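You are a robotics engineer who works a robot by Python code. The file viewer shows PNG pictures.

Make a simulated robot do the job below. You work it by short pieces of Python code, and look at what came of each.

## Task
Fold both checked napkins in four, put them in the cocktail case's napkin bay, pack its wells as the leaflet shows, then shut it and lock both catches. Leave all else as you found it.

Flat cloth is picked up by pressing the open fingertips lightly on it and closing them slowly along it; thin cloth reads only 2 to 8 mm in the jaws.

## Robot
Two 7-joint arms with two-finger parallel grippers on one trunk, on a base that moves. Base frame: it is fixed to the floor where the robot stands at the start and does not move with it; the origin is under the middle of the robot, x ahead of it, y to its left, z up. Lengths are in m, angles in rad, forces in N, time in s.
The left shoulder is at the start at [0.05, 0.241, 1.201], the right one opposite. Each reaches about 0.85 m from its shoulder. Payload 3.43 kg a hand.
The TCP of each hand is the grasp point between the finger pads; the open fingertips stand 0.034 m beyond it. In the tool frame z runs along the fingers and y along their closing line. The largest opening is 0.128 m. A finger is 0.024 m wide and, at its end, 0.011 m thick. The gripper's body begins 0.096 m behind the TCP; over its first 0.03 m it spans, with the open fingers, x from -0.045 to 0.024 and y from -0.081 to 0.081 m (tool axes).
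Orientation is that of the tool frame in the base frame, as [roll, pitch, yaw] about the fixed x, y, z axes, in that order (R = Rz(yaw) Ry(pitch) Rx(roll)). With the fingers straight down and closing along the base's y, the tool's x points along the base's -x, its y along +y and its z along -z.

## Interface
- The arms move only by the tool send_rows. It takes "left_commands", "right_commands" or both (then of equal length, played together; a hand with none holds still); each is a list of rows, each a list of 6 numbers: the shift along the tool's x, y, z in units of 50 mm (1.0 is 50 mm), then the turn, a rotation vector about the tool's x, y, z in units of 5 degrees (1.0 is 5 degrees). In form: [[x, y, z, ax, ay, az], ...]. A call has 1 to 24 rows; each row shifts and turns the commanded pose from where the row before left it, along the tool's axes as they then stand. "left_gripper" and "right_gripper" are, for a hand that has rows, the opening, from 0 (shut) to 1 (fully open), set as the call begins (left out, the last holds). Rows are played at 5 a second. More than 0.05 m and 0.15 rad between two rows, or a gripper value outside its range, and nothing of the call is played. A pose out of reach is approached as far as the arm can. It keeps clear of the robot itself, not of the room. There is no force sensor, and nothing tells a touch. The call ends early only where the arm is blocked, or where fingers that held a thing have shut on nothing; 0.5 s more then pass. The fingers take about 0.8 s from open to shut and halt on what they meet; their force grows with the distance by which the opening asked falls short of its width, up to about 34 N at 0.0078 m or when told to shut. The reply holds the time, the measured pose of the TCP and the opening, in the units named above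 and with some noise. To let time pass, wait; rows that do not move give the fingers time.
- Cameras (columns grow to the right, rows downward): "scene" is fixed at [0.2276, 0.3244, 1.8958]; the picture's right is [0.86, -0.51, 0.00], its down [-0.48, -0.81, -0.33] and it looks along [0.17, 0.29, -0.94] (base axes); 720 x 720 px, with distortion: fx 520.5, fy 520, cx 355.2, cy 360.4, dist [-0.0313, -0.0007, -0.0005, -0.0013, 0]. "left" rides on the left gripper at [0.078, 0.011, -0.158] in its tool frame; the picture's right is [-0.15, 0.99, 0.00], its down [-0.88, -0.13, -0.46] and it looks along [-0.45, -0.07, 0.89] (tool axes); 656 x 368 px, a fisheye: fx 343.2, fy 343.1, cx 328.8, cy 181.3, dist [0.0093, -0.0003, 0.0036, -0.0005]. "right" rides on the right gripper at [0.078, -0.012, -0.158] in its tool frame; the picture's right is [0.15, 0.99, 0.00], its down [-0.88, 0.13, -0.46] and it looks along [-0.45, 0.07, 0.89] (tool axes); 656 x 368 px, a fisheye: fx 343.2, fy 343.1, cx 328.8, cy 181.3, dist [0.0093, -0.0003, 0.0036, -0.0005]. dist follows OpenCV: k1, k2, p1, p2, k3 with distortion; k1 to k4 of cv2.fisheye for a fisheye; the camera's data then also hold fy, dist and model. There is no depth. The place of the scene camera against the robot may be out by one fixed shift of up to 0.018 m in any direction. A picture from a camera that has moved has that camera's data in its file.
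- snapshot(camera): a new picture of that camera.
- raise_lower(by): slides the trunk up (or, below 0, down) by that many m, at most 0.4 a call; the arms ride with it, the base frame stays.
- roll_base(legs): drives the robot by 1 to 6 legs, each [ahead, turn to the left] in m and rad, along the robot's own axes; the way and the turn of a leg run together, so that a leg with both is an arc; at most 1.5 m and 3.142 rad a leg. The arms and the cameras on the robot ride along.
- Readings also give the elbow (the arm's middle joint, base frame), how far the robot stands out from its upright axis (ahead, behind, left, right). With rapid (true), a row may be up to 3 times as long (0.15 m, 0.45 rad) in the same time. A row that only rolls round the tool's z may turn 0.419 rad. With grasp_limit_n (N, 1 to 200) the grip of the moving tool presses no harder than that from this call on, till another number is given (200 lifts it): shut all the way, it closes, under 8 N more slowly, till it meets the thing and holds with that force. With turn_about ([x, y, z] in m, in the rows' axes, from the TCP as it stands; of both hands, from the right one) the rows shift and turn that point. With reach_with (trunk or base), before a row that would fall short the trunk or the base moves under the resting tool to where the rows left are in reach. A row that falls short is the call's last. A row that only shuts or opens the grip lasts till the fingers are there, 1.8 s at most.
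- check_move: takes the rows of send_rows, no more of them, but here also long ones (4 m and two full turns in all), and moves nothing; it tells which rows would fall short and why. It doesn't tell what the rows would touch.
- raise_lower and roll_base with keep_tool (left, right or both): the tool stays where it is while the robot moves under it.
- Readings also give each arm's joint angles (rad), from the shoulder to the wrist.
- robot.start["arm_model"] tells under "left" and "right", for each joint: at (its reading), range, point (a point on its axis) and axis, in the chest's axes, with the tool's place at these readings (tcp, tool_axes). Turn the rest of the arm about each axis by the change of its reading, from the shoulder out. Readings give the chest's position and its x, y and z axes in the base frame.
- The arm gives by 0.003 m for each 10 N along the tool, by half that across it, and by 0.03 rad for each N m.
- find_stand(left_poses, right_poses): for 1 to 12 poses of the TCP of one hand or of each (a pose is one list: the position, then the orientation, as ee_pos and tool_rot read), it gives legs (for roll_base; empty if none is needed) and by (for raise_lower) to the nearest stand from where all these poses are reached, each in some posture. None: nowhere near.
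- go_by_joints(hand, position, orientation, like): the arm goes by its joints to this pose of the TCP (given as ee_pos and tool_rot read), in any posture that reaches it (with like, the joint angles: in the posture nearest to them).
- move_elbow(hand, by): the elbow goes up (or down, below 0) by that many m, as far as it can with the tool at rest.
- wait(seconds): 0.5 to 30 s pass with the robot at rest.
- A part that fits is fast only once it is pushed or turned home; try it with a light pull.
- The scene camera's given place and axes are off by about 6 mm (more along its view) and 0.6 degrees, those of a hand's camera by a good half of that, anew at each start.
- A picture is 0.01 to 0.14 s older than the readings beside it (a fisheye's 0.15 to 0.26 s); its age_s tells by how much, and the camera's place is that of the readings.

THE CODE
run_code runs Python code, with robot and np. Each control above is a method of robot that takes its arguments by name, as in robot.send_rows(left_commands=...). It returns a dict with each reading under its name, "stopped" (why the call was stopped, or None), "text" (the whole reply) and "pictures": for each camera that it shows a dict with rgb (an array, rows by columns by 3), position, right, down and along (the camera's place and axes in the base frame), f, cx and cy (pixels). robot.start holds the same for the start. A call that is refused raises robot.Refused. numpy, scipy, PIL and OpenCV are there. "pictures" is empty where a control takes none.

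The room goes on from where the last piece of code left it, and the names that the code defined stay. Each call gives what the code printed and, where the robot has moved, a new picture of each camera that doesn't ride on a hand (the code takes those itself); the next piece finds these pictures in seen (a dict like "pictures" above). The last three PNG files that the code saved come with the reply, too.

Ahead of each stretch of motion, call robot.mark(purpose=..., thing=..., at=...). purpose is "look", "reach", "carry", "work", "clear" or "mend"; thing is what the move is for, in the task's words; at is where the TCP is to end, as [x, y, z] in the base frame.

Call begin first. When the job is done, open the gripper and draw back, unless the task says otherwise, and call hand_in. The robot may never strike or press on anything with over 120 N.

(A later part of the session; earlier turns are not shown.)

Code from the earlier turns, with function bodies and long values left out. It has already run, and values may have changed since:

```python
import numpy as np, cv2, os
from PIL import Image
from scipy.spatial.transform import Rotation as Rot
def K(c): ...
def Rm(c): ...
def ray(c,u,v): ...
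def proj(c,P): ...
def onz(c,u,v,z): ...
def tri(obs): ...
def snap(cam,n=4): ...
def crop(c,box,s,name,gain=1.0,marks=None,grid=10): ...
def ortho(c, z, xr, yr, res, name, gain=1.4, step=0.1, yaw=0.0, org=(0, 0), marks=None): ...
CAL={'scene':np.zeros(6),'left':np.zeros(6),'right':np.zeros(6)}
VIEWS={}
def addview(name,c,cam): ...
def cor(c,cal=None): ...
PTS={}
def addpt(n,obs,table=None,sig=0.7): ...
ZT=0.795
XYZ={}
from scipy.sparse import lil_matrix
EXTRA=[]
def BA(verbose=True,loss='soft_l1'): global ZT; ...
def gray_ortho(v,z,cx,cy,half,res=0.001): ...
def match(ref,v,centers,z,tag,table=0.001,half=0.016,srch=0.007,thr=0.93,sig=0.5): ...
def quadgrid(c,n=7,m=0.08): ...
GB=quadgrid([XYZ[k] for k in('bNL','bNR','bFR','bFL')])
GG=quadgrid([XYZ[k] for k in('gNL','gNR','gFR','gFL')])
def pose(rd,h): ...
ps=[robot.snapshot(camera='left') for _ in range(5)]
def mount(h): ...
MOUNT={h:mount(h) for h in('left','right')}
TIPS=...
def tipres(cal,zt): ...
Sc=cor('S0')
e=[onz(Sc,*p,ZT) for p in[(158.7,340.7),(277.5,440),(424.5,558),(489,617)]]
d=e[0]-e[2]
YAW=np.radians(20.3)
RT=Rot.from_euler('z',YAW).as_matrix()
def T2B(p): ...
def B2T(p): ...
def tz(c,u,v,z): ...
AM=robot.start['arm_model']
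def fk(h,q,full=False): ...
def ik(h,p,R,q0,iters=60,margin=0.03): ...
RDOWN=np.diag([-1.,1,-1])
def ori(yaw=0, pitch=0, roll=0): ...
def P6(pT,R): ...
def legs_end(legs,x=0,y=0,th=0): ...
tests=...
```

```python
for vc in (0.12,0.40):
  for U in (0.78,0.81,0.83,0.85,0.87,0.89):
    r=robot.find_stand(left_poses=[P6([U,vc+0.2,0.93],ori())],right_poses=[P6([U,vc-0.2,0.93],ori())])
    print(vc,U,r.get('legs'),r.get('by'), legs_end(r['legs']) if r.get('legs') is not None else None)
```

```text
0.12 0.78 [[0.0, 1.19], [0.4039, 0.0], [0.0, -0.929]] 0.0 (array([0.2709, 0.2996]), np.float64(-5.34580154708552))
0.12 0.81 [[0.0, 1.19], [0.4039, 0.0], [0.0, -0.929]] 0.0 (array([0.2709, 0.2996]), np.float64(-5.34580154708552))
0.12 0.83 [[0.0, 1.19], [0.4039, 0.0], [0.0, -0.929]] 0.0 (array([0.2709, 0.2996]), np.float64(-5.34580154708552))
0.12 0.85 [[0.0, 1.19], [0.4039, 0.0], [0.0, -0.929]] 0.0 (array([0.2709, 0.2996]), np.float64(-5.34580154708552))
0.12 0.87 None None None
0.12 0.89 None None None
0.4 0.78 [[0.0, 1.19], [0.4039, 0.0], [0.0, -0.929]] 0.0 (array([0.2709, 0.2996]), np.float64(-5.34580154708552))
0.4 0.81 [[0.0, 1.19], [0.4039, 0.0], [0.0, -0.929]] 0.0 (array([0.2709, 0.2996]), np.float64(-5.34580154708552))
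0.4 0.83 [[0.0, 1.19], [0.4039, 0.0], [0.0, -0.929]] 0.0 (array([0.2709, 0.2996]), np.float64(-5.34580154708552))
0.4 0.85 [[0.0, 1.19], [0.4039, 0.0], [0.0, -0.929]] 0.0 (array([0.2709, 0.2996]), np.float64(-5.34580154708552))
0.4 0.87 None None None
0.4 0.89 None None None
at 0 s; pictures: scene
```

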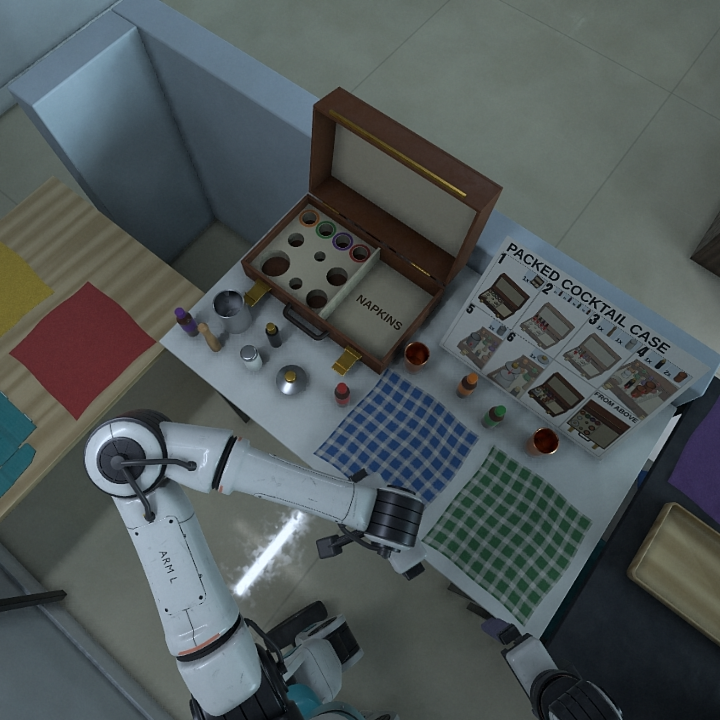

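```python
from scipy.spatial.transform import Slerp
def ortho_R(R):
    U,_,Vt=np.linalg.svd(R); return U@Vt
LAST=robot.start
CMD={h:pose(robot.start,h) for h in('left','right')}
def rows_from(start,poses):
    p,R=start; rows=[]
    for q,Q in poses:
        rows.append([*map(float,R.T@(q-p)/0.05),*map(float,np.degrees(Rot.from_matrix(R.T@Q).as_rotvec())/5)]); p,R=q,Q
    return rows
def TP(pT,R,tip=False):
    p=T2B(pT)
    if tip: p=p-R[:,2]*0.034
    return (p,R)
def virt(poseB,stand,cur=None):
    # pose as it would stand to the robot, were the robot at stand (u,v,heading deg)
    b=T2B([stand[0],stand[1],0]); Rb=Rot.from_euler('z',YAW+np.radians(stand[2])).as_matrix()
    c=np.array(LAST['chest position'])*[1,1,0]; Rc=np.array(LAST['chest axes']).T
    return (c+Rc@Rb.T@(poseB[0]-b),Rc@Rb.T@poseB[1])
def chk(L=None,R=None,stand=None):
    kw={}
    for h,ps in(('left',L),('right',R)):
        if ps is None: continue
        if stand is not None: ps=[virt(p,stand) for p in ps]
        kw[h+'_commands']=rows_from(CMD[h],ps)
    return robot.check_move(**kw)
def fold_ori(h,lean=15,roll=0):
    # jaws close along u, camera inward, hand leans outward; roll>0: fingers point away from the robot
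    R=ori(90,-lean) if h=='left' else ori(-90,-lean)
    return RT@Rot.from_euler('y',-roll,degrees=True).as_matrix()@RT.T@R
print((RT.T@fold_ori('left')).round(2))
def foldposes(h,v):
    return [TP([0.60,v,0.93],fold_ori(h),True),TP([0.66,v,0.797],fold_ori(h),True),TP([0.56,v,0.89],fold_ori(h,15,15),True),TP([0.44,v,0.81],fold_ori(h,15,30),True),TP([0.42,v,0.87],fold_ori(h,15,30),True)]
for st in [(0.12,0.12,0),(0.16,0.2,0),(0.17,0.27,0)]:
    for nap,(vl,vr) in {'green':(0.07,-0.11),'blue':(0.345,0.17)}.items():
        r=chk(foldposes('left',vl),foldposes('right',vr),st); print(st,nap,r['text'][:600])
```

```text
[[-0.   -1.   -0.  ]
 [-0.97  0.   -0.26]
 [ 0.26  0.   -0.97]]
(0.12, 0.12, 0) green left hand would fall short: row 1, 2, 3, 4, 5 (row 1: joint 1, 2 at its end (1 is at the shoulder); short by 0.154 m and 0.593 rad; no clear posture reaches the last pose from here; it does with the base -0.1 m ahead and 0.0 to the left; it does with the tool turned by [-0.227, 0.0, -0.14] rad about the base axes; with reach_with the robot looks for a place from which the rows are in reach)
right hand would fall short: row 4, 5 (row 4: joint 4 at its end (1 is at the shoulder); short by 0.01 m and 0.017 rad; the last pose is in reach with the trunk moved by -0.3 m; with reach_with the robot lo
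(0.12, 0.12, 0) blue left hand would fall short: row 2, 4, 5 (row 2: joint 1, 2 at its end (1 is at the shoulder); short by 0.058 m and 0.0 rad; the last pose is in reach with the trunk moved by -0.3 m; with reach_with the robot looks for a place from which the rows are in reach)
(0.16, 0.2, 0) green left hand would fall short: row 1, 2, 3, 4, 5 (row 1: joint 1, 2 at its end (1 is at the shoulder); short by 0.217 m and 0.733 rad; no clear posture reaches the last pose from here; it does with the base -0.1 m ahead and 0.0 to the left; it does with the tool turned by [0.035, 0.244, -0.052] rad about the base axes; with reach_with the robot looks for a place from which the rows are in reach)
right hand would fall short: row 5 (row 5: joint 4 at its end (1 is at the shoulder); short by 0.05 m and 0.0 rad; the last pose is in reach with the trunk moved by -0.3 m; with reach_with the robot looks
(0.16, 0.2, 0) blue left hand would fall short: row 2, 3, 4, 5 (row 2: joint 1, 2 at its end (1 is at the shoulder); short by 0.074 m and 0.0 rad; no clear posture reaches the last pose from here; it does with the base -0.1 m ahead and 0.0 to the left and the trunk moved by -0.3; with reach_with the robot looks for a place from which the rows are in reach)
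right hand would fall short: row 4, 5 (row 4: the arm would meet the robot's body; short by 0.019 m and 0.035 rad; no clear posture reaches the last pose from here; it does with the base -0.1 m ahead and 0.0 to the left; it does with the tool turned by [-0.07, 
(0.17, 0.27, 0) green left hand would fall short: row 1, 2, 3, 4, 5 (row 1: joint 1, 2 at its end (1 is at the shoulder); short by 0.286 m and 0.838 rad; no clear posture reaches the last pose from here; it does with the base -0.1 m ahead and 0.0 to the left; it does with the tool turned by [-0.279, 0.349, -0.262] rad about the base axes; with reach_with the robot looks for a place from which the rows are in reach)
(0.17, 0.27, 0) blue left hand would fall short: row 2, 3, 4, 5 (row 2: joint 1, 2 at its end (1 is at the shoulder); short by 0.147 m and 0.0 rad; no clear posture reaches the last pose from here; it does with the base -0.1 m ahead and 0.0 to the left and the trunk moved by -0.3; it does with the tool turned by [0.07, 0.506, -0.122] rad about the base axes; with reach_with the robot looks for a place from which the rows are in reach)
right hand would fall short: row 4, 5 (row 4: joint 4 at its end (1 is at the shoulder); short by 0.082 m and 0.157 rad; no clear posture reaches the last pose from here; it does wit
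at 0 s; pictures: scene
```

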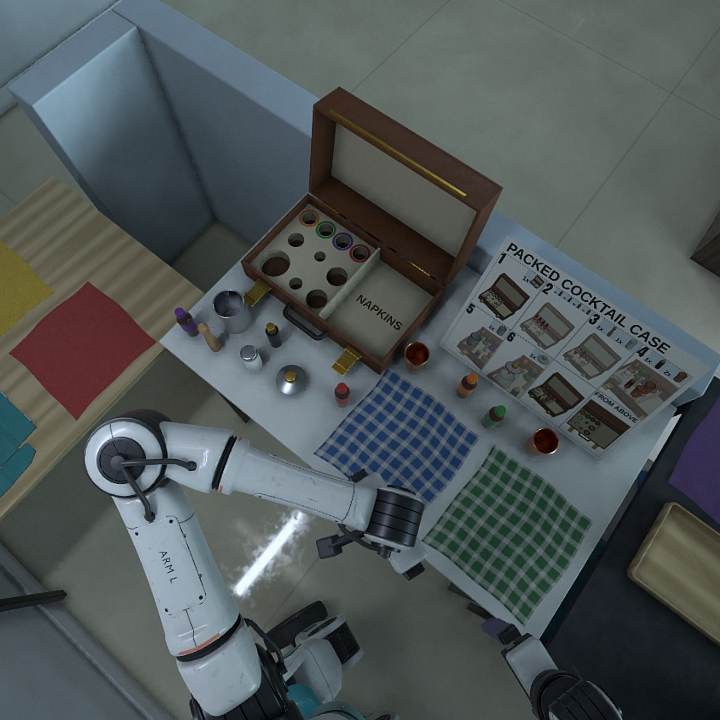

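```python
qr=np.array(AM['right']['at'])
print(fk('left',qr),fk('right',qr))
def chest(stand,hz=1.2005):
    return T2B([stand[0],stand[1],hz]),Rot.from_euler('z',YAW+np.radians(stand[2])).as_matrix()
def margin(h,q):
    rg=np.array(AM[h]['range']); return np.minimum(q-rg[:,0],rg[:,1]-q)
def bodyclear(h,q):
    p,R,pts,ax=fk(h,q,True); e=pts[3]; w=pts[5]
    S=np.vstack([np.linspace(e,w,6),np.linspace(w,p,5)])
    dx=np.maximum(np.abs(S[:,0])-0.10,0); dy=np.maximum(np.abs(S[:,1])-0.16,0)
    return (np.hypot(dx,dy)-0.055).min()
def score(h,q):
    m=margin(h,q); m[3]=min(AM[h]['range'][3][1]-q[3],(q[3]-0.35))
    return min(m.min(),bodyclear(h,q)*6,1.45-q[1]+0.2)
SEEDS=[np.array([a,b,c,1.5,d,1.3,e]) for a,b,c,d in[(1.4,0.3,-1.3,-1.5),(0.9,0.7,-0.9,-1.0),(0.8,0.3,-0.4,-0.4),(1.6,0.9,-1.8,-1.6),(0.5,1.1,-0.6,-1.2)] for e in(-1.8,0,1.8)]
def best(h,poseB,stand,hz=1.2005,seeds=None):
    c,Rc=chest(stand,hz); p=Rc.T@(poseB[0]-c); R=Rc.T@poseB[1]; out=[]
    for s in (SEEDS if seeds is None else seeds):
        q,e=ik(h,p,R,s,iters=30)
        out.append((score(h,q) if e<1e-3 else -1-e,q))
    out.sort(key=lambda t:-t[0]); return out[0]
import time; t=time.time()
print(best('left',foldposes('left',0.07)[1],(0.12,0.12,0)),time.time()-t)
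```

```text
(array([ 0.3717, -0.0316, -0.1886]), array([[-1.    , -0.0028,  0.0015],
       [-0.0028,  1.    , -0.0008],
       [-0.0015, -0.0008, -1.    ]])) (array([ 0.3718,  0.0318, -0.1885]), array([[-1.    ,  0.0028,  0.0016],
       [ 0.0028,  1.    ,  0.0009],
       [-0.0016,  0.0009, -1.    ]]))
(np.float64(0.475548772088718), array([ 1.2577,  0.0741, -1.5119,  0.9856, -1.6847,  1.2223, -0.6893])) 0.03593087196350098
at 0 s; pictures: none, as the robot has not moved
```

```python
def foldposes(h,v,lean=15,r1=20):
    return [TP([0.66,v,0.797],fold_ori(h,lean),True),TP([0.56,v,0.90],fold_ori(h,lean,r1/2),True),TP([0.44,v,0.81],fold_ori(h,lean,r1),True)]
SS=SEEDS[::1]
res=[]
for su in(0.04,0.08,0.12,0.16):
  for sv in(0.06,0.12,0.18):
    for hd in(0,):
      st=(su,sv,hd); row=[]
      for nap,(vl,vr) in {'green':(0.07,-0.11),'blue':(0.345,0.17)}.items():
        for h,v in(('left',vl),('right',vr)):
            row+=[best(h,p,st,1.2)[0] for p in foldposes(h,v)]
      print(st,np.round(row,2))
```

```text
(0.04, 0.06, 0) [-0.04  0.81  0.42  0.34  0.79  0.26  0.2   0.61  0.34 -1.03  0.45  0.5 ]
(0.04, 0.12, 0) [-1.02  0.64  0.55  0.31  0.69  0.28  0.31  0.7   0.28 -1.02  0.64  0.55]
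(0.04, 0.18, 0) [-1.03  0.45  0.5   0.18  0.61  0.35  0.34  0.79  0.26 -0.04  0.81  0.42]
(0.08, 0.06, 0) [ 0.5   0.75  0.3   0.69  0.61  0.13  0.6   0.56  0.22 -1.    0.5   0.49]
(0.08, 0.12, 0) [0.29 0.68 0.44 0.67 0.61 0.16 0.68 0.62 0.15 0.29 0.68 0.44]
(0.08, 0.18, 0) [-1.    0.5   0.49  0.6   0.55  0.23  0.69  0.61  0.13  0.5   0.75  0.3 ]
(0.12, 0.06, 0) [ 0.65  0.6   0.2   0.83  0.45 -1.    0.84  0.48  0.11  0.27  0.52  0.44]
(0.12, 0.12, 0) [0.48 0.71 0.34 0.84 0.47 0.04 0.84 0.47 0.04 0.48 0.71 0.34]
(0.12, 0.18, 0) [ 0.26  0.52  0.44  0.83  0.47  0.12  0.83  0.45 -1.    0.65  0.59  0.2 ]
(0.16, 0.06, 0) [ 0.74  0.45  0.11  0.8   0.3  -1.03  0.72  0.37 -1.    0.37  0.53  0.21]
(0.16, 0.12, 0) [ 0.57  0.58  0.21  0.8   0.32 -1.02  0.8   0.31 -1.02  0.57  0.58  0.21]
(0.16, 0.18, 0) [ 0.37  0.53  0.21  0.71  0.36  0.03  0.8   0.3  -1.03  0.74  0.45  0.11]
at 0 s; pictures: none, as the robot has not moved
```

```python
STA=(0.09,0.12,0)
hovL=TP([0.56,0.345,1.0],fold_ori('left'),True)
sc,qL=best('left',hovL,STA); print(sc,qL)
q0=np.array(AM['left']['at'])
for s in np.linspace(0,1,9):
    p,R,pts,ax=fk('left',q0+(qL-q0)*s,True); print(p+[0,0,1.2],R[:,2],pts[3]+[0,0,1.2])
def upd(r):
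    global LAST
    LAST=r; return r
def meas(h): return pose(LAST,h)
def sync(*hs):
    for h in (hs or ('left','right')): CMD[h]=meas(h)
def show(r=None,hs=('left','right')):
    r=r or LAST
    if r.get('stopped'): print('STOPPED:',r['stopped'])
    for h in hs:
        p,R=pose(r,h); dp=RT.T@(p-CMD[h][0]); dr=np.degrees(Rot.from_matrix(R@CMD[h][1].T).as_rotvec())
        print(h,'tcp',B2T(p),'tip',B2T(p+R[:,2]*0.034),'err mm',(dp*1000).round(1),'deg',(RT.T@dr).round(1),'grip',r[h+'_grip_width'],'q',np.round(r[h+'_joint angles'],2))
    print('t',r['time_s'],'chest',B2T(r['chest position']))
def dense(start,wps,blend=0.04,n=400):
    P=[start[0]]+[w[0] for w in wps]; Rs=Rot.from_matrix([start[1]]+[w[1] for w in wps])
    d=[max(np.linalg.norm(P[i+1]-P[i]),0.3*(Rs[i].inv()*Rs[i+1]).magnitude(),1e-6) for i in range(len(wps))]
    s=np.r_[0,np.cumsum(d)]; sl=Slerp(s,Rs); t=np.linspace(0,s[-1],n)
    lin=lambda x:np.stack([np.interp(x,s,np.array(P)[:,k]) for k in range(3)],-1)
    X=lin(t); Q=sl(np.clip(t,0,s[-1])).as_matrix()
    for i in range(1,len(P)-1):
        b=min(blend,0.49*d[i-1],0.49*d[i])
        if b<1e-4: continue
        m=np.abs(t-s[i])<b; a=(t[m]-s[i]+b)/(2*b)
        X[m]=((1-a)**2)[:,None]*lin(s[i]-b)+(2*a*(1-a))[:,None]*P[i]+(a**2)[:,None]*lin(s[i]+b)
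        ra=(Rs[i].inv()*sl(s[i]-b)).as_rotvec(); rb=(Rs[i].inv()*sl(s[i]+b)).as_rotvec()
        if m.any(): Q[m]=(Rs[i]*Rot.from_rotvec(((1-a)**2)[:,None]*ra+(a**2)[:,None]*rb)).as_matrix()
    return X,Q
def plan(paths,v=0.04,w=0.125,blend=0.04,nmin=1):
    D={};N=nmin
    for h,wps in paths.items():
        X,Q=dense(CMD[h],wps,blend); RQ=Rot.from_matrix(Q)
        c=np.r_[0,np.cumsum(np.maximum(np.maximum(np.linalg.norm(np.diff(X,axis=0),axis=1)/v,(RQ[:-1].inv()*RQ[1:]).magnitude()/w),1e-9))]
        D[h]=(X,RQ,c); N=max(N,int(np.ceil(c[-1]-1e-3))+(2 if c[-1]>2.5 else 0))
    sp=np.ones(N)
    if N>=5: sp[[0,-1]]=0.35; sp[[1,-2]]=0.7
    f=np.cumsum(sp)/sp.sum(); out={}
    for h,(X,RQ,c) in D.items():
        t=np.clip(f*c[-1],0,c[-1]); XX=np.stack([np.interp(t,c,X[:,k]) for k in range(3)],-1); QQ=Slerp(c,RQ)(t).as_matrix()
        out[h]=[(XX[i],QQ[i]) for i in range(N)]
    return out
def play(seq,gl=None,gr=None,check=True,**kw):
    N=len(next(iter(seq.values()))); nch=int(np.ceil(N/24)); cuts=np.linspace(0,N,nch+1).round().astype(int)
    for a,b in zip(cuts[:-1],cuts[1:]):
        args={h+'_commands':rows_from(CMD[h],s[a:b]) for h,s in seq.items()}
        if check:
            c=robot.check_move(**args)
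            if 'short' in c['text'].split('\n')[0] or 'would fall short' in c['text']: print('CHECK:',c['text']); raise RuntimeError('check failed')
        if a==0:
            if gl is not None: args['left_gripper']=float(min(1,gl/0.128))
            if gr is not None: args['right_gripper']=float(min(1,gr/0.128))
        r=upd(robot.send_rows(**args,**kw))
        for h,s in seq.items(): CMD[h]=s[b-1]
        if r['stopped']: print('STOPPED',r['stopped']); print(r['text']); return r
    return r
def go(L=None,R=None,gl=None,gr=None,v=0.04,w=0.125,blend=0.04,nmin=1,**kw):
    paths={h:(x if isinstance(x,list) else [x]) for h,x in(('left',L),('right',R)) if x is not None}
    return play(plan(paths,v,w,blend,nmin),gl,gr,**kw)
def mark(purpose,thing,p): robot.mark(purpose=purpose,thing=thing,at=[round(float(x),3) for x in (p[0] if isinstance(p,tuple) else p)])
print(robot.check_move(right_commands=[[0,0,0.2,0,0,0]]))
```

```text
0.5616594378473425 [ 2.0351  0.9276 -2.004   1.7225 -1.1066  1.3102 -0.8833]
[0.3032 0.3194 1.029 ] [-0.0013 -0.0002 -1.    ] [0.0911 0.5255 1.3181]
[0.3165 0.3346 1.0273] [ 0.0357 -0.1454 -0.9887] [0.0622 0.5405 1.282 ]
[0.3326 0.3319 1.0196] [ 0.0658 -0.297  -0.9526] [0.0549 0.5491 1.2401]
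[0.3529 0.313  1.0112] [ 0.0719 -0.4286 -0.9006] [0.0692 0.5512 1.2025]
[0.3756 0.2829 1.006 ] [ 0.0475 -0.518  -0.8541] [0.1009 0.5468 1.1781]
[0.3979 0.25   1.0051] [ 0.0029 -0.5494 -0.8355] [0.1424 0.5365 1.1734]
[0.4192 0.2246 1.0078] [-0.037  -0.5152 -0.8563] [0.1843 0.5211 1.1907]
[0.4423 0.2166 1.0149] [-0.0441 -0.4157 -0.9084] [0.2171 0.5014 1.2287]
[0.47   0.2338 1.0323] [-0.     -0.2588 -0.9659] [0.2329 0.4784 1.2822]
{'stopped': None, 'text': 'every row is in reach', 'every row is in reach': '', 'pictures': {}}
at 0 s; pictures: scene
```

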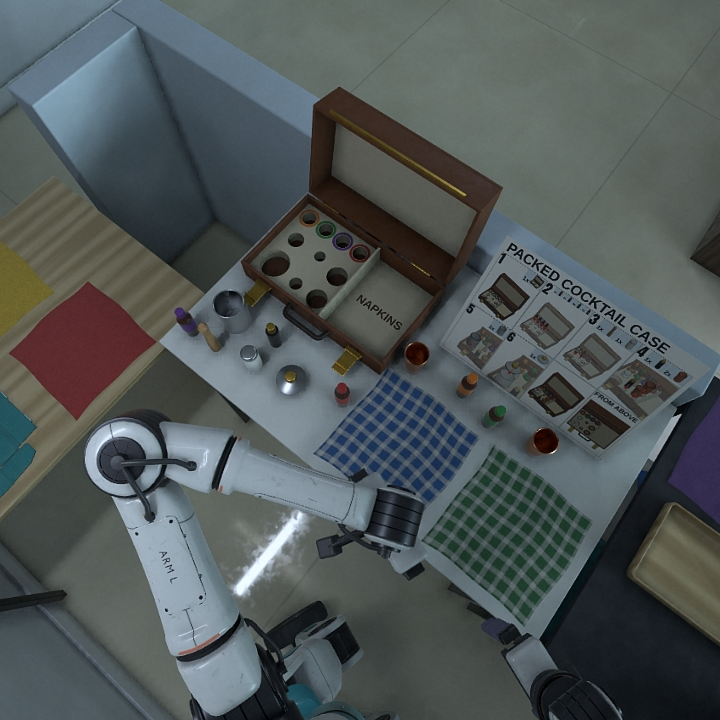

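```python
p,R=virt(hovL,STA)
mark('reach','blue checked napkin',hovL)
r=upd(robot.go_by_joints(hand='left',position=list(map(float,p)),orientation=list(map(float,Rot.from_matrix(R).as_euler('xyz'))),like=[1.6,0.75,-1.55,1.72,-1.3,1.5,-0.9]))
CMD['left']=(p,R); show(); print(r['stands out'])
addview('L1',snap('left',4),'left')
b=T2B([STA[0],STA[1],0]); a=np.arctan2(b[1],b[0]); legs=[[0,float(a)],[float(np.hypot(b[0],b[1])),0],[0,float(YAW-a)]]
print(legs)
if not r['stopped']:
    r=upd(robot.roll_base(legs=legs)); sync(); print(r['text']); show()
    addview('L2',snap('left',4),'left'); addview('R2',snap('right',4),'right')
    Image.fromarray(np.vstack([VIEWS[k]['rgb'] for k in('L1','L2','R2')])).resize((984,1656),Image.LANCZOS).save('a.png')
```

```text
left tcp [0.522  0.0563 1.0323] tip [0.5189 0.048  0.9995] err mm [ 0.   0.1 -0.5] deg [-0.  -0.1 -0.1] grip 0.1279 q [ 1.56  0.96 -1.37  1.72 -1.36  1.58 -0.79]
right tcp [ 0.3598 -0.0993  1.0118] tip [ 0.3599 -0.0993  0.9778] err mm [ 0.1 -0.1 -0.2] deg [-0.1  0.   0.1] grip 0.1279 q [ 1.54  0.14 -1.39  1.74 -1.57  1.75 -1.54]
t 3.7 chest [ 0.0002 -0.0002  1.2   ]
[0.55, 0.28, 0.55, 0.32]
[[0, 1.2815970561564611], [0.15, 0], [0, -0.9272952180016123]]
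time_s: 10.8
left_ee_pos: [0.403, 0.5246, 1.0327]
left_tool_rot: [-3.14, -0.262, -1.22]
left_grip_width: 0.1279
left_joint angles: [1.559, 0.962, -1.363, 1.726, -1.36, 1.583, -0.789]
left_elbow: [0.104, 0.681, 1.202]
right_ee_pos: [0.3813, 0.3009, 1.0118]
right_tool_rot: [3.14, 0.002, -2.791]
right_grip_width: 0.1279
right_joint angles: [1.539, 0.138, -1.389, 1.738, -1.574, 1.751, -1.541]
right_elbow: [0.472, 0.019, 1.194]
trunk travel left (down, up): [-0.371, 0.03]
robot x, y, heading: [0.0456, 0.1432, 0.355]
stands out: [0.55, 0.28, 0.55, 0.32]
chest position: [0.0434, 0.1425, 1.2]
chest axes: [[0.9382, 0.3462, -0.0001], [-0.3462, 0.9382, 0.0001], [0.0001, -0.0001, 1.0]]
left tcp [0.56   0.3522 1.0327] tip [0.56   0.3434 0.9999] err mm [0. 0. 0.] deg [0. 0. 0.] grip 0.1279 q [ 1.56  0.96 -1.36  1.73 -1.36  1.58 -0.79]
right tcp [0.462  0.1499 1.0118] tip [0.4621 0.15   0.9778] err mm [0. 0. 0.] deg [0. 0. 0.] grip 0.1279 q [ 1.54  0.14 -1.39  1.74 -1.57  1.75 -1.54]
t 10.8 chest [0.0901 0.1186 1.2   ]
at 11 s; pictures: scene, a.png
```

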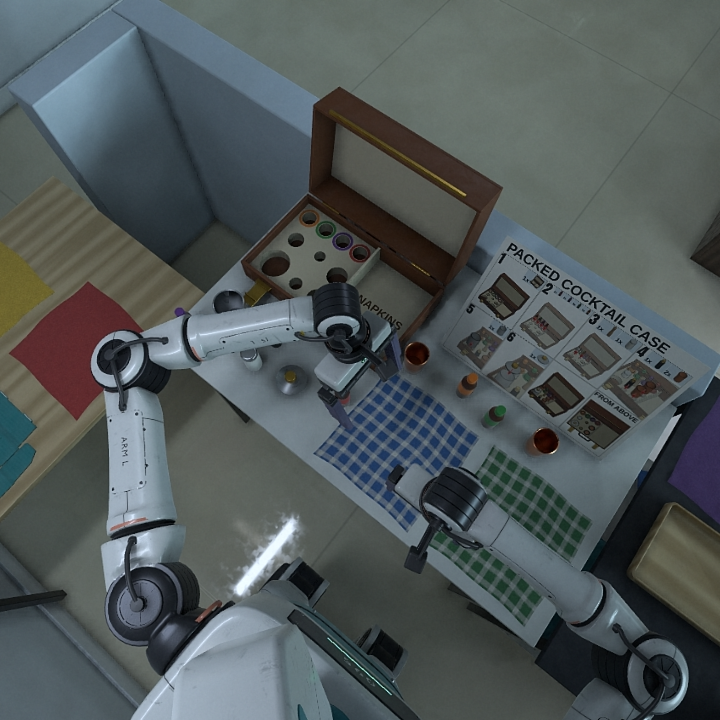

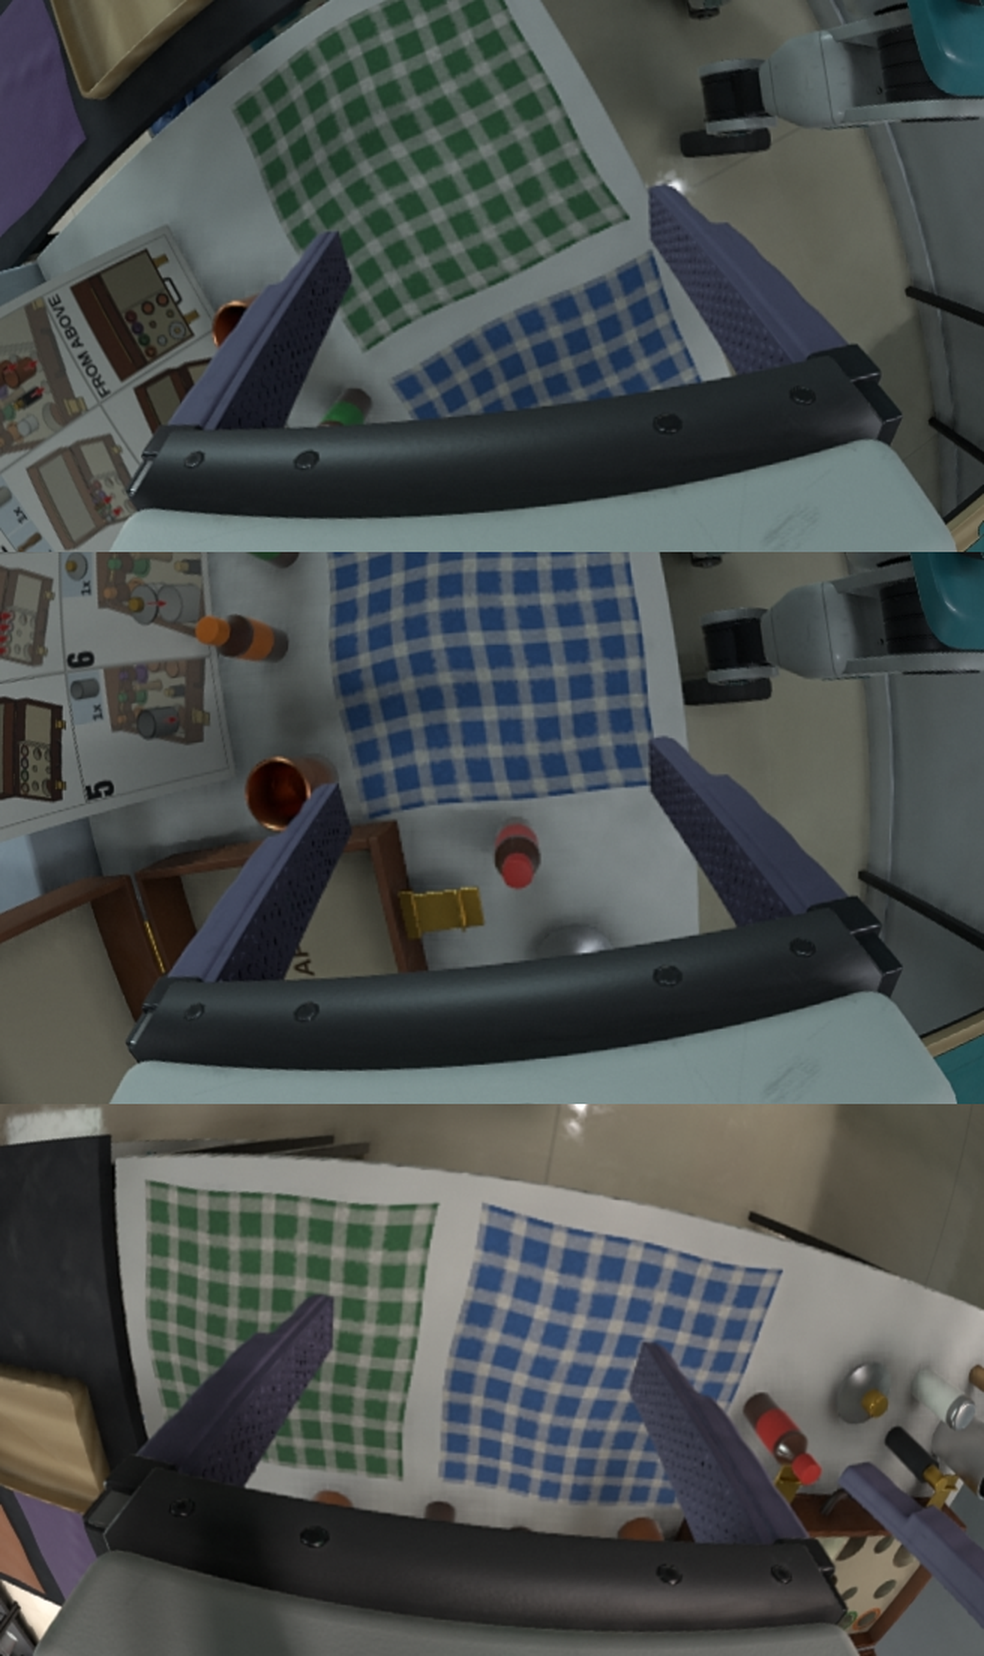

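```python
for v in('L1','L2','R2'): print(v,match('S0',v,GB,ZT+.001,'mb'),match('S0',v,GG,ZT+.001,'mg'))
BA(); print(tipres(CAL,ZT))
a=crop(VIEWS['L1'],(0,140,150,368),6,None,1.8,grid=0); Image.fromarray(np.rot90(a,-1)).save('a.png')
a=crop(VIEWS['L2'],(0,0,170,200),6,None,1.8,grid=0); Image.fromarray(np.rot90(a,-1)).save('b.png')
```

```text
L1 0 0
L2 32 0
R2 30 34
scene [19.4 -1.9  7.6  0.4  9.5  1.9] +- [4.9 4.8 2.2 4.4 4.3 1.6]
left [-0.9 -2.5 -1.8 -1.5  2.9  2.1] +- [0.8 0.9 1.1 1.7 1.8 1.1]
right [  3.7  -4.1  -1.3   4.8   2.8 -11.6] +- [0.4 0.8 1.1 1.7 0.8 0.6]
ZT 0.7961 +- 0.0012
S0 93 rms 0.16 mean [-0.04 -0.  ] worst knob 1.0
L0 54 rms 0.11 mean [0.   0.03] worst knob 0.5
R0 73 rms 0.15 mean [-0.05 -0.  ] worst bFL 1.1
R2 64 rms 0.08 mean [0.04 0.  ] worst mg33 0.2
L2 32 rms 0.07 mean [ 0.   -0.03] worst mb40 0.2
[ 1.0187 -0.4237  2.1683 -1.41   -1.1838  0.4515]
at 11 s; pictures: a.png, b.png
```

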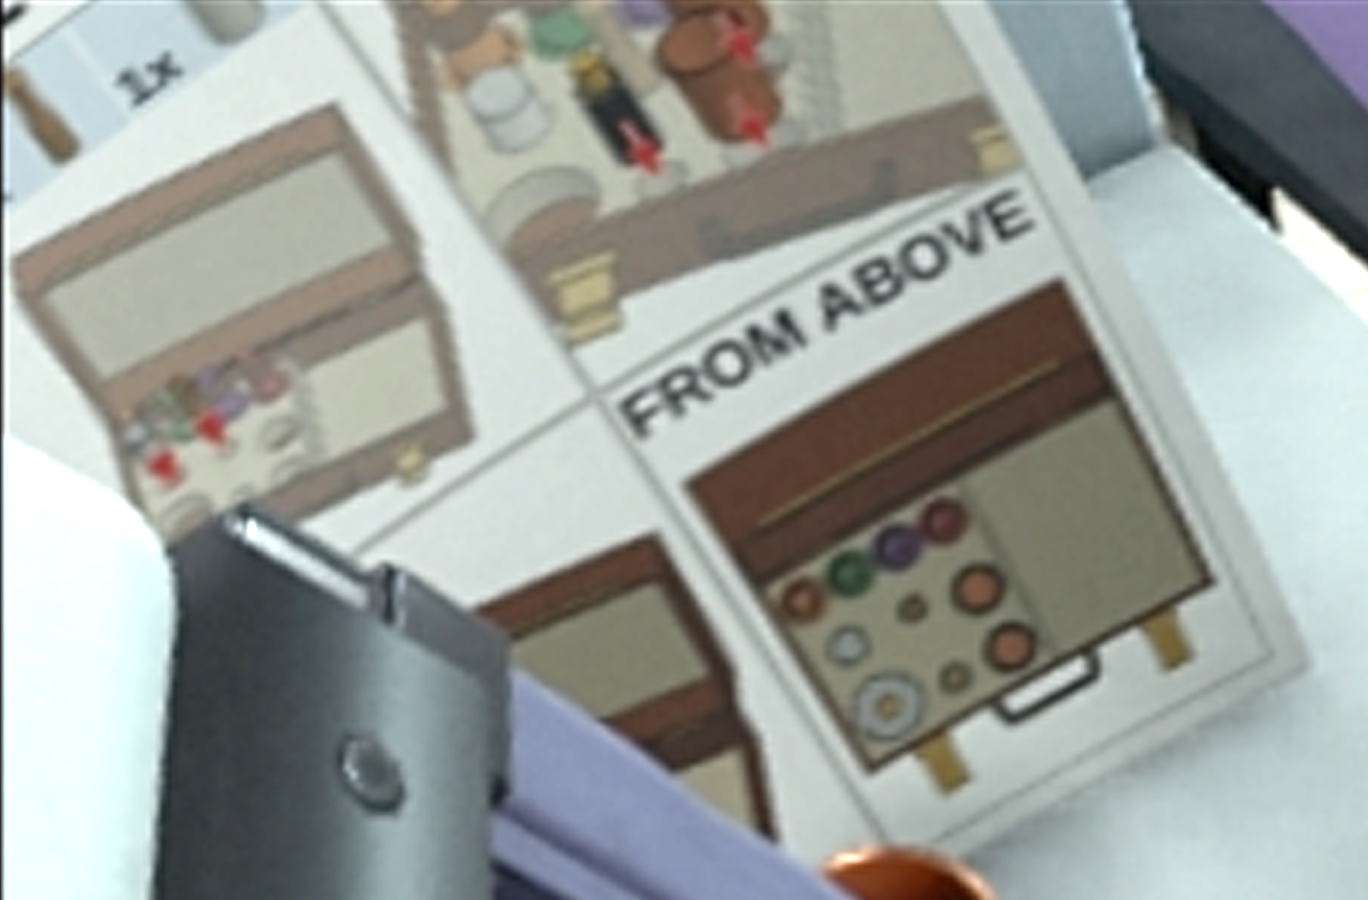

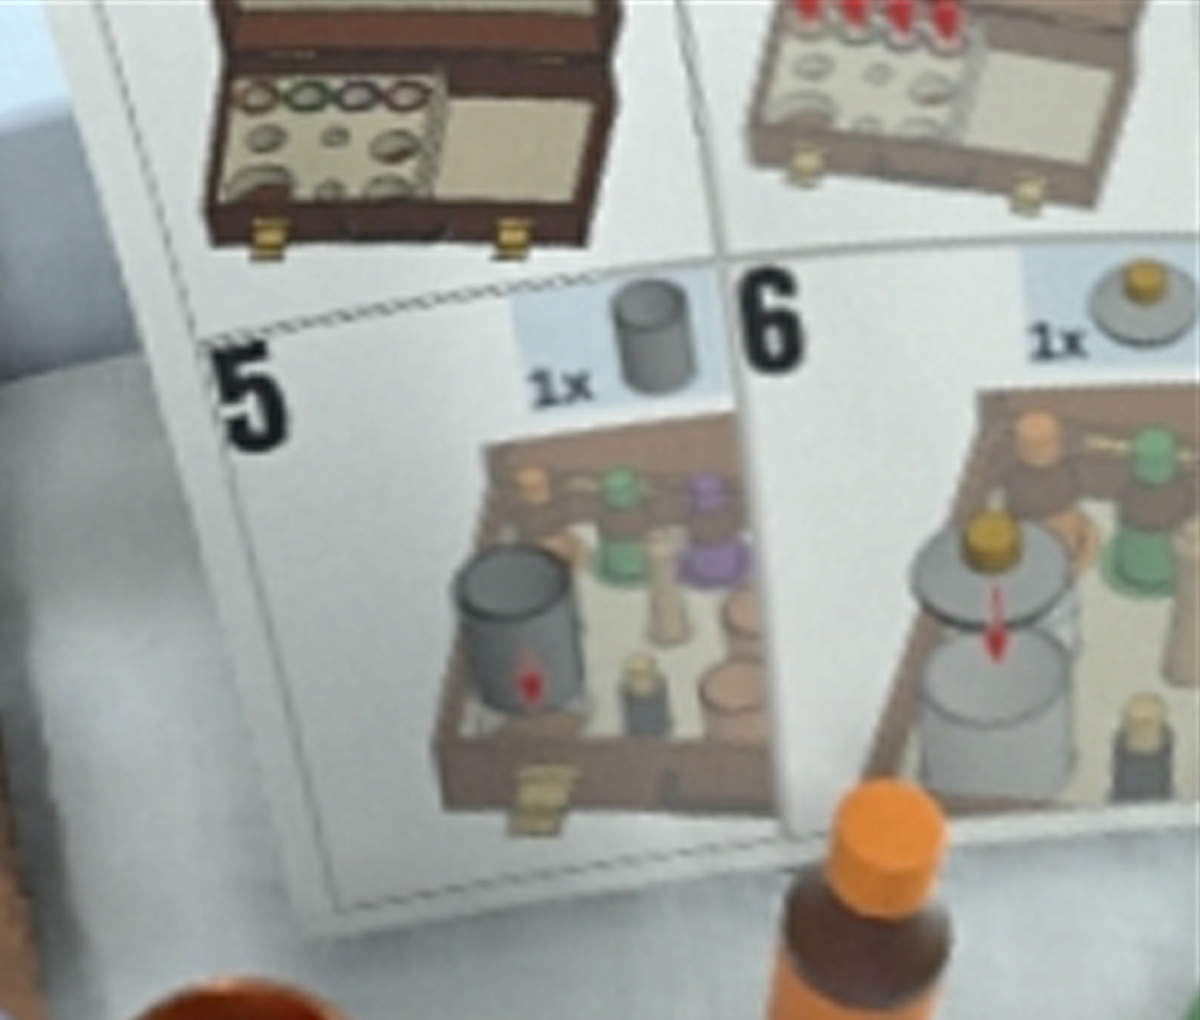

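```python
o=[ortho(cor(v),ZT+0.001,(0.38,0.78),(-0.2,0.45),0.0007,None,yaw=YAW) for v in ('S0','L1','L2')]
Image.fromarray(np.vstack(o)).save('a.png')
for v in('L1','L2'): print({k:VIEWS[v][k] for k in('position','right','down','along','age_s')})
```

```text
{'position': array([0.4589, 0.1998, 1.2044]), 'right': array([-0.989 ,  0.1433, -0.0387]), 'down': array([0.1319, 0.9681, 0.2132]), 'along': array([ 0.068 ,  0.2058, -0.9763]), 'age_s': 0.192}
{'position': array([0.4043, 0.4884, 1.2048]), 'right': array([-0.9774, -0.2077, -0.0397]), 'down': array([-0.2114,  0.9538,  0.2135]), 'along': array([-0.0065,  0.217 , -0.9761]), 'age_s': 0.209}
at 11 s; pictures: a.png
```

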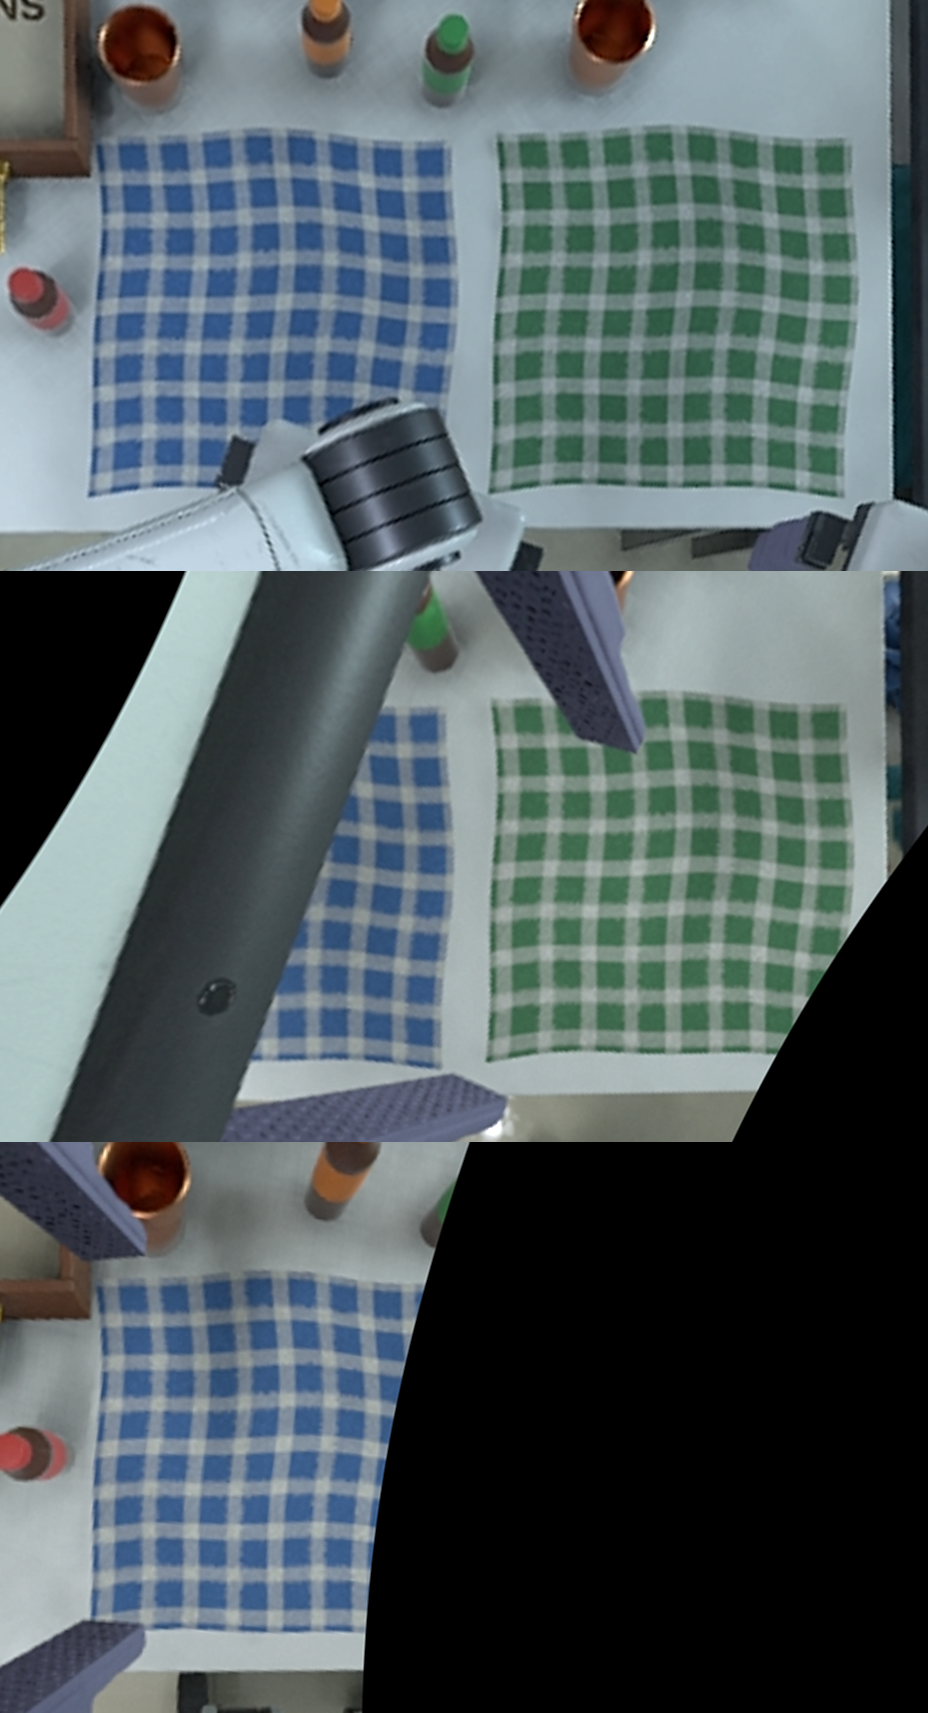

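```python
import scipy.sparse as sp, scipy.sparse.linalg as spl
from scipy.optimize._numdiff import approx_derivative, group_columns
STAND={'L0':0,'R0':0,'L1':0,'L2':1,'R2':1}; CURST=1
VC={}; SC={0:np.zeros(3)}; STORG={0:np.zeros(3),1:np.array(LAST['chest position'])}
SIG_ST=np.array([0.003,0.003,0.005]); REFST=1
def addview(name,c,cam):
    c=dict(c); c['cam']=cam; c['name']=name; VIEWS[name]=c
    if cam!='scene': STAND[name]=CURST
    return c
def cor(c,cal=None,vc=None,sc=None):
    if isinstance(c,str): c=VIEWS[c]
    vc=VC if vc is None else vc; sc=SC if sc is None else sc
    p=(cal or CAL)[c['cam']]+vc.get(c.get('name'),0)
    R=ortho_R(Rm(c)); d=dict(c); pos=c['position']+R.T@p[:3]
    R2=Rot.from_rotvec(p[3:]).as_matrix().T@R
    st=STAND.get(c.get('name'))
    if st is not None and st in sc:
        Z=Rot.from_euler('z',sc[st][2]).as_matrix(); pos=STORG[st]+Z@(pos-STORG[st])+[sc[st][0],sc[st][1],0]; R2=R2@Z.T
    d['position']=pos; d['right'],d['down'],d['along']=R2
    return d
for h in MOUNT: MOUNT[h]['name']='mount'
def BA(verbose=True):
    global ZT
    names=[n for n in PTS if len(PTS[n]['obs'])>=2]
    byv={}
    for i,n in enumerate(names):
        for o in PTS[n]['obs']: byv.setdefault(o[0],[]).append((i,o[1],o[2],o[3]))
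    byv={k:np.array(v) for k,v in byv.items()}
    hv=[v for v in byv if VIEWS[v]['cam']!='scene']; sts=sorted({STAND[v] for v in hv}-{REFST})
    x0=[CAL['scene'],CAL['left'],CAL['right'],[ZT]]+[SC.get(s,np.zeros(3)) for s in sts]+[VC.get(v,np.zeros(6)) for v in hv]
    n1=19+3*len(sts); n0=n1+6*len(hv)
    for n in names:
        p=PTS[n]
        if n in XYZ: x0.append(XYZ[n])
        elif p['table'] is not None: x0.append(onz(cor(p['obs'][0][0]),p['obs'][0][1],p['obs'][0][2],ZT+p['table']))
        else: x0.append(tri([(cor(o[0]),o[1],o[2]) for o in p['obs']])[0])
    x0=np.concatenate(x0)
    ti=np.array([i for i,n in enumerate(names) if PTS[n]['table'] is not None],int); to=np.array([PTS[names[i]]['table'] for i in ti])
    sg=np.concatenate([[0.012]*3,[0.007]*3,[0.0025]*3,[0.0045]*3,[0.0025]*3,[0.0045]*3,[1e3]]+[SIG_ST]*len(sts)+[[0.0004]*3+[0.001]*3]*len(hv))
    def unp(x): return {'scene':x[:6],'left':x[6:12],'right':x[12:18]},{v:x[n1+6*i:n1+6*i+6] for i,v in enumerate(hv)},{s:x[19+3*i:22+3*i] for i,s in enumerate(sts)}
    def f(x):
        cal,vc,sc=unp(x); X=x[n0:].reshape(-1,3); r=[x[:n0]/sg]
        for v,a in byv.items(): r.append(((proj(cor(v,cal,vc,sc),X[a[:,0].astype(int)])-a[:,1:3])/a[:,3:4]).ravel())
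        r.append((X[ti,2]-x[18]-to)/0.0007)
        for e in EXTRA: r.append(np.ravel(e(cal,x[18])))
        return np.concatenate(r)
    m=len(f(x0)); J=lil_matrix((m,len(x0)),dtype=int); J[:,:n1]=1; k=n0
    for i in range(n0): J[i,i]=1
    for v,a in byv.items():
        if v in hv: j=n1+6*hv.index(v); J[k:k+2*len(a),j:j+6]=1
        for i in a[:,0].astype(int): J[k:k+2,n0+3*i:n0+3+3*i]=1; k+=2
    for i in ti: J[k,n0+3*i+2]=1; k+=1
    J=J.tocsc(); g=group_columns(J); x=x0.copy()
    for it in range(10):
        r=f(x); w=(1+(r/1.5)**2)**-0.25; w[:n0]=1
        Jm=sp.diags(w)@approx_derivative(f,x,method='2-point',abs_step=1e-6,sparsity=(J,g))
        H=(Jm.T@Jm).tocsc(); dx=spl.spsolve(H,-Jm.T@(w*r)); x=x+dx
        if np.abs(dx).max()<1e-5: break
    cal,vc,sc=unp(x); CAL.update(cal); VC.update(vc); SC.clear(); SC.update(sc); ZT=x[18]
    for i,n in enumerate(names): XYZ[n]=x[n0+3*i:n0+3+3*i]
    if verbose:
        lu=spl.splu(H); sd=np.sqrt([lu.solve(np.eye(1,len(x),i)[0])[i] for i in range(n1)])
        for j,kk in enumerate(CAL): print(kk,(CAL[kk]*1000).round(1),'+-',(sd[6*j:6*j+6]*1000).round(1))
        print('ZT %.4f +- %.4f'%(ZT,sd[18]),'stands',{s:(SC[s]*1000).round(1) for s in sts},(sd[19:]*1000).round(1))
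        for v,a in byv.items():
            e=proj(cor(v),x[n0:].reshape(-1,3)[a[:,0].astype(int)])-a[:,1:3]
            print(v,len(a),'rms %.2f'%np.sqrt((e**2).mean()),'worst',names[int(a[np.argmax((e**2).sum(1)),0])],np.abs(e).max().round(1),(VC.get(v,np.zeros(1))*1000).round(1))
print(match('S0','L1',GB,ZT+.001,'mb',srch=0.009),match('S0','L1',GG,ZT+.001,'mg',srch=0.009))
BA(); print(tipres(CAL,ZT))
```

```text
9 43
scene [20.  -2.9  3.8 -0.4  8.9 -0.6] +- [4.5 4.8 2.8 4.3 4.  2.6]
left [-0.5 -2.2 -2.2  1.5  2.6  0.8] +- [0.8 0.9 1.2 1.9 2.  2.3]
right [  2.6  -4.   -2.1   3.8   3.3 -14. ] +- [0.6 0.9 1.2 1.9 1.5 2.1]
ZT 0.7950 +- 0.0014 stands {0: array([ 0. , -1.4, -1.4])} [0.8 1.  1.3]
S0 98 rms 0.15 worst gNR 0.9 [0.]
L0 54 rms 0.14 worst mg31 0.5 [ 0.3  0.3 -0.3 -1.4  1.  -1.5]
R0 73 rms 0.15 worst bFL 1.1 [ 0.3  0.2  0.1 -0.5  0.3 -0.9]
R2 64 rms 0.09 worst mg33 0.4 [-0.1 -0.3 -0.1  0.6 -0.1  0.2]
L2 32 rms 0.07 worst mb43 0.2 [-0.2  0.3 -0.1 -0.6 -0.5 -0.4]
L1 52 rms 0.15 worst mb48 0.5 [ 0.2 -0.7  0.3  2.3  0.1  2. ]
[ 1.7259 -0.3252  0.1681 -1.0303  0.1201  0.5625]
at 11 s; pictures: none, as the robot has not moved
```

```python
def onplane(c,u,v,n,d):
    r=ray(c,u,v); n=np.array(n,float); return c['position']+r*(d-c['position']@n)/(r@n)
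m=cor(MOUNT['left'])
for p in[(436,123.5),(446,123),(452,127),(473,148),(483,148),(492,156),(510,178),(532,193),(563,229)]: print(p,onplane(m,*p,[1,0,0],0.010))
crop(VIEWS['L2'],(120,0,400,270),4.5,'a.png',1.8)
crop(VIEWS['R2'],(440,130,656,368),5,'b.png',1.6);
```

```text
(436, 123.5) [0.01   0.0698 0.0422]
(446, 123) [0.01   0.0761 0.041 ]
(452, 127) [0.01   0.0773 0.0326]
(473, 148) [ 0.01    0.0771 -0.002 ]
(483, 148) [ 0.01    0.0823 -0.0036]
(492, 156) [ 0.01    0.0826 -0.0143]
(510, 178) [ 0.01    0.0807 -0.0381]
(532, 193) [ 0.01    0.0839 -0.0525]
(563, 229) [ 0.01    0.0829 -0.0781]
at 11 s; pictures: a.png, b.png
```

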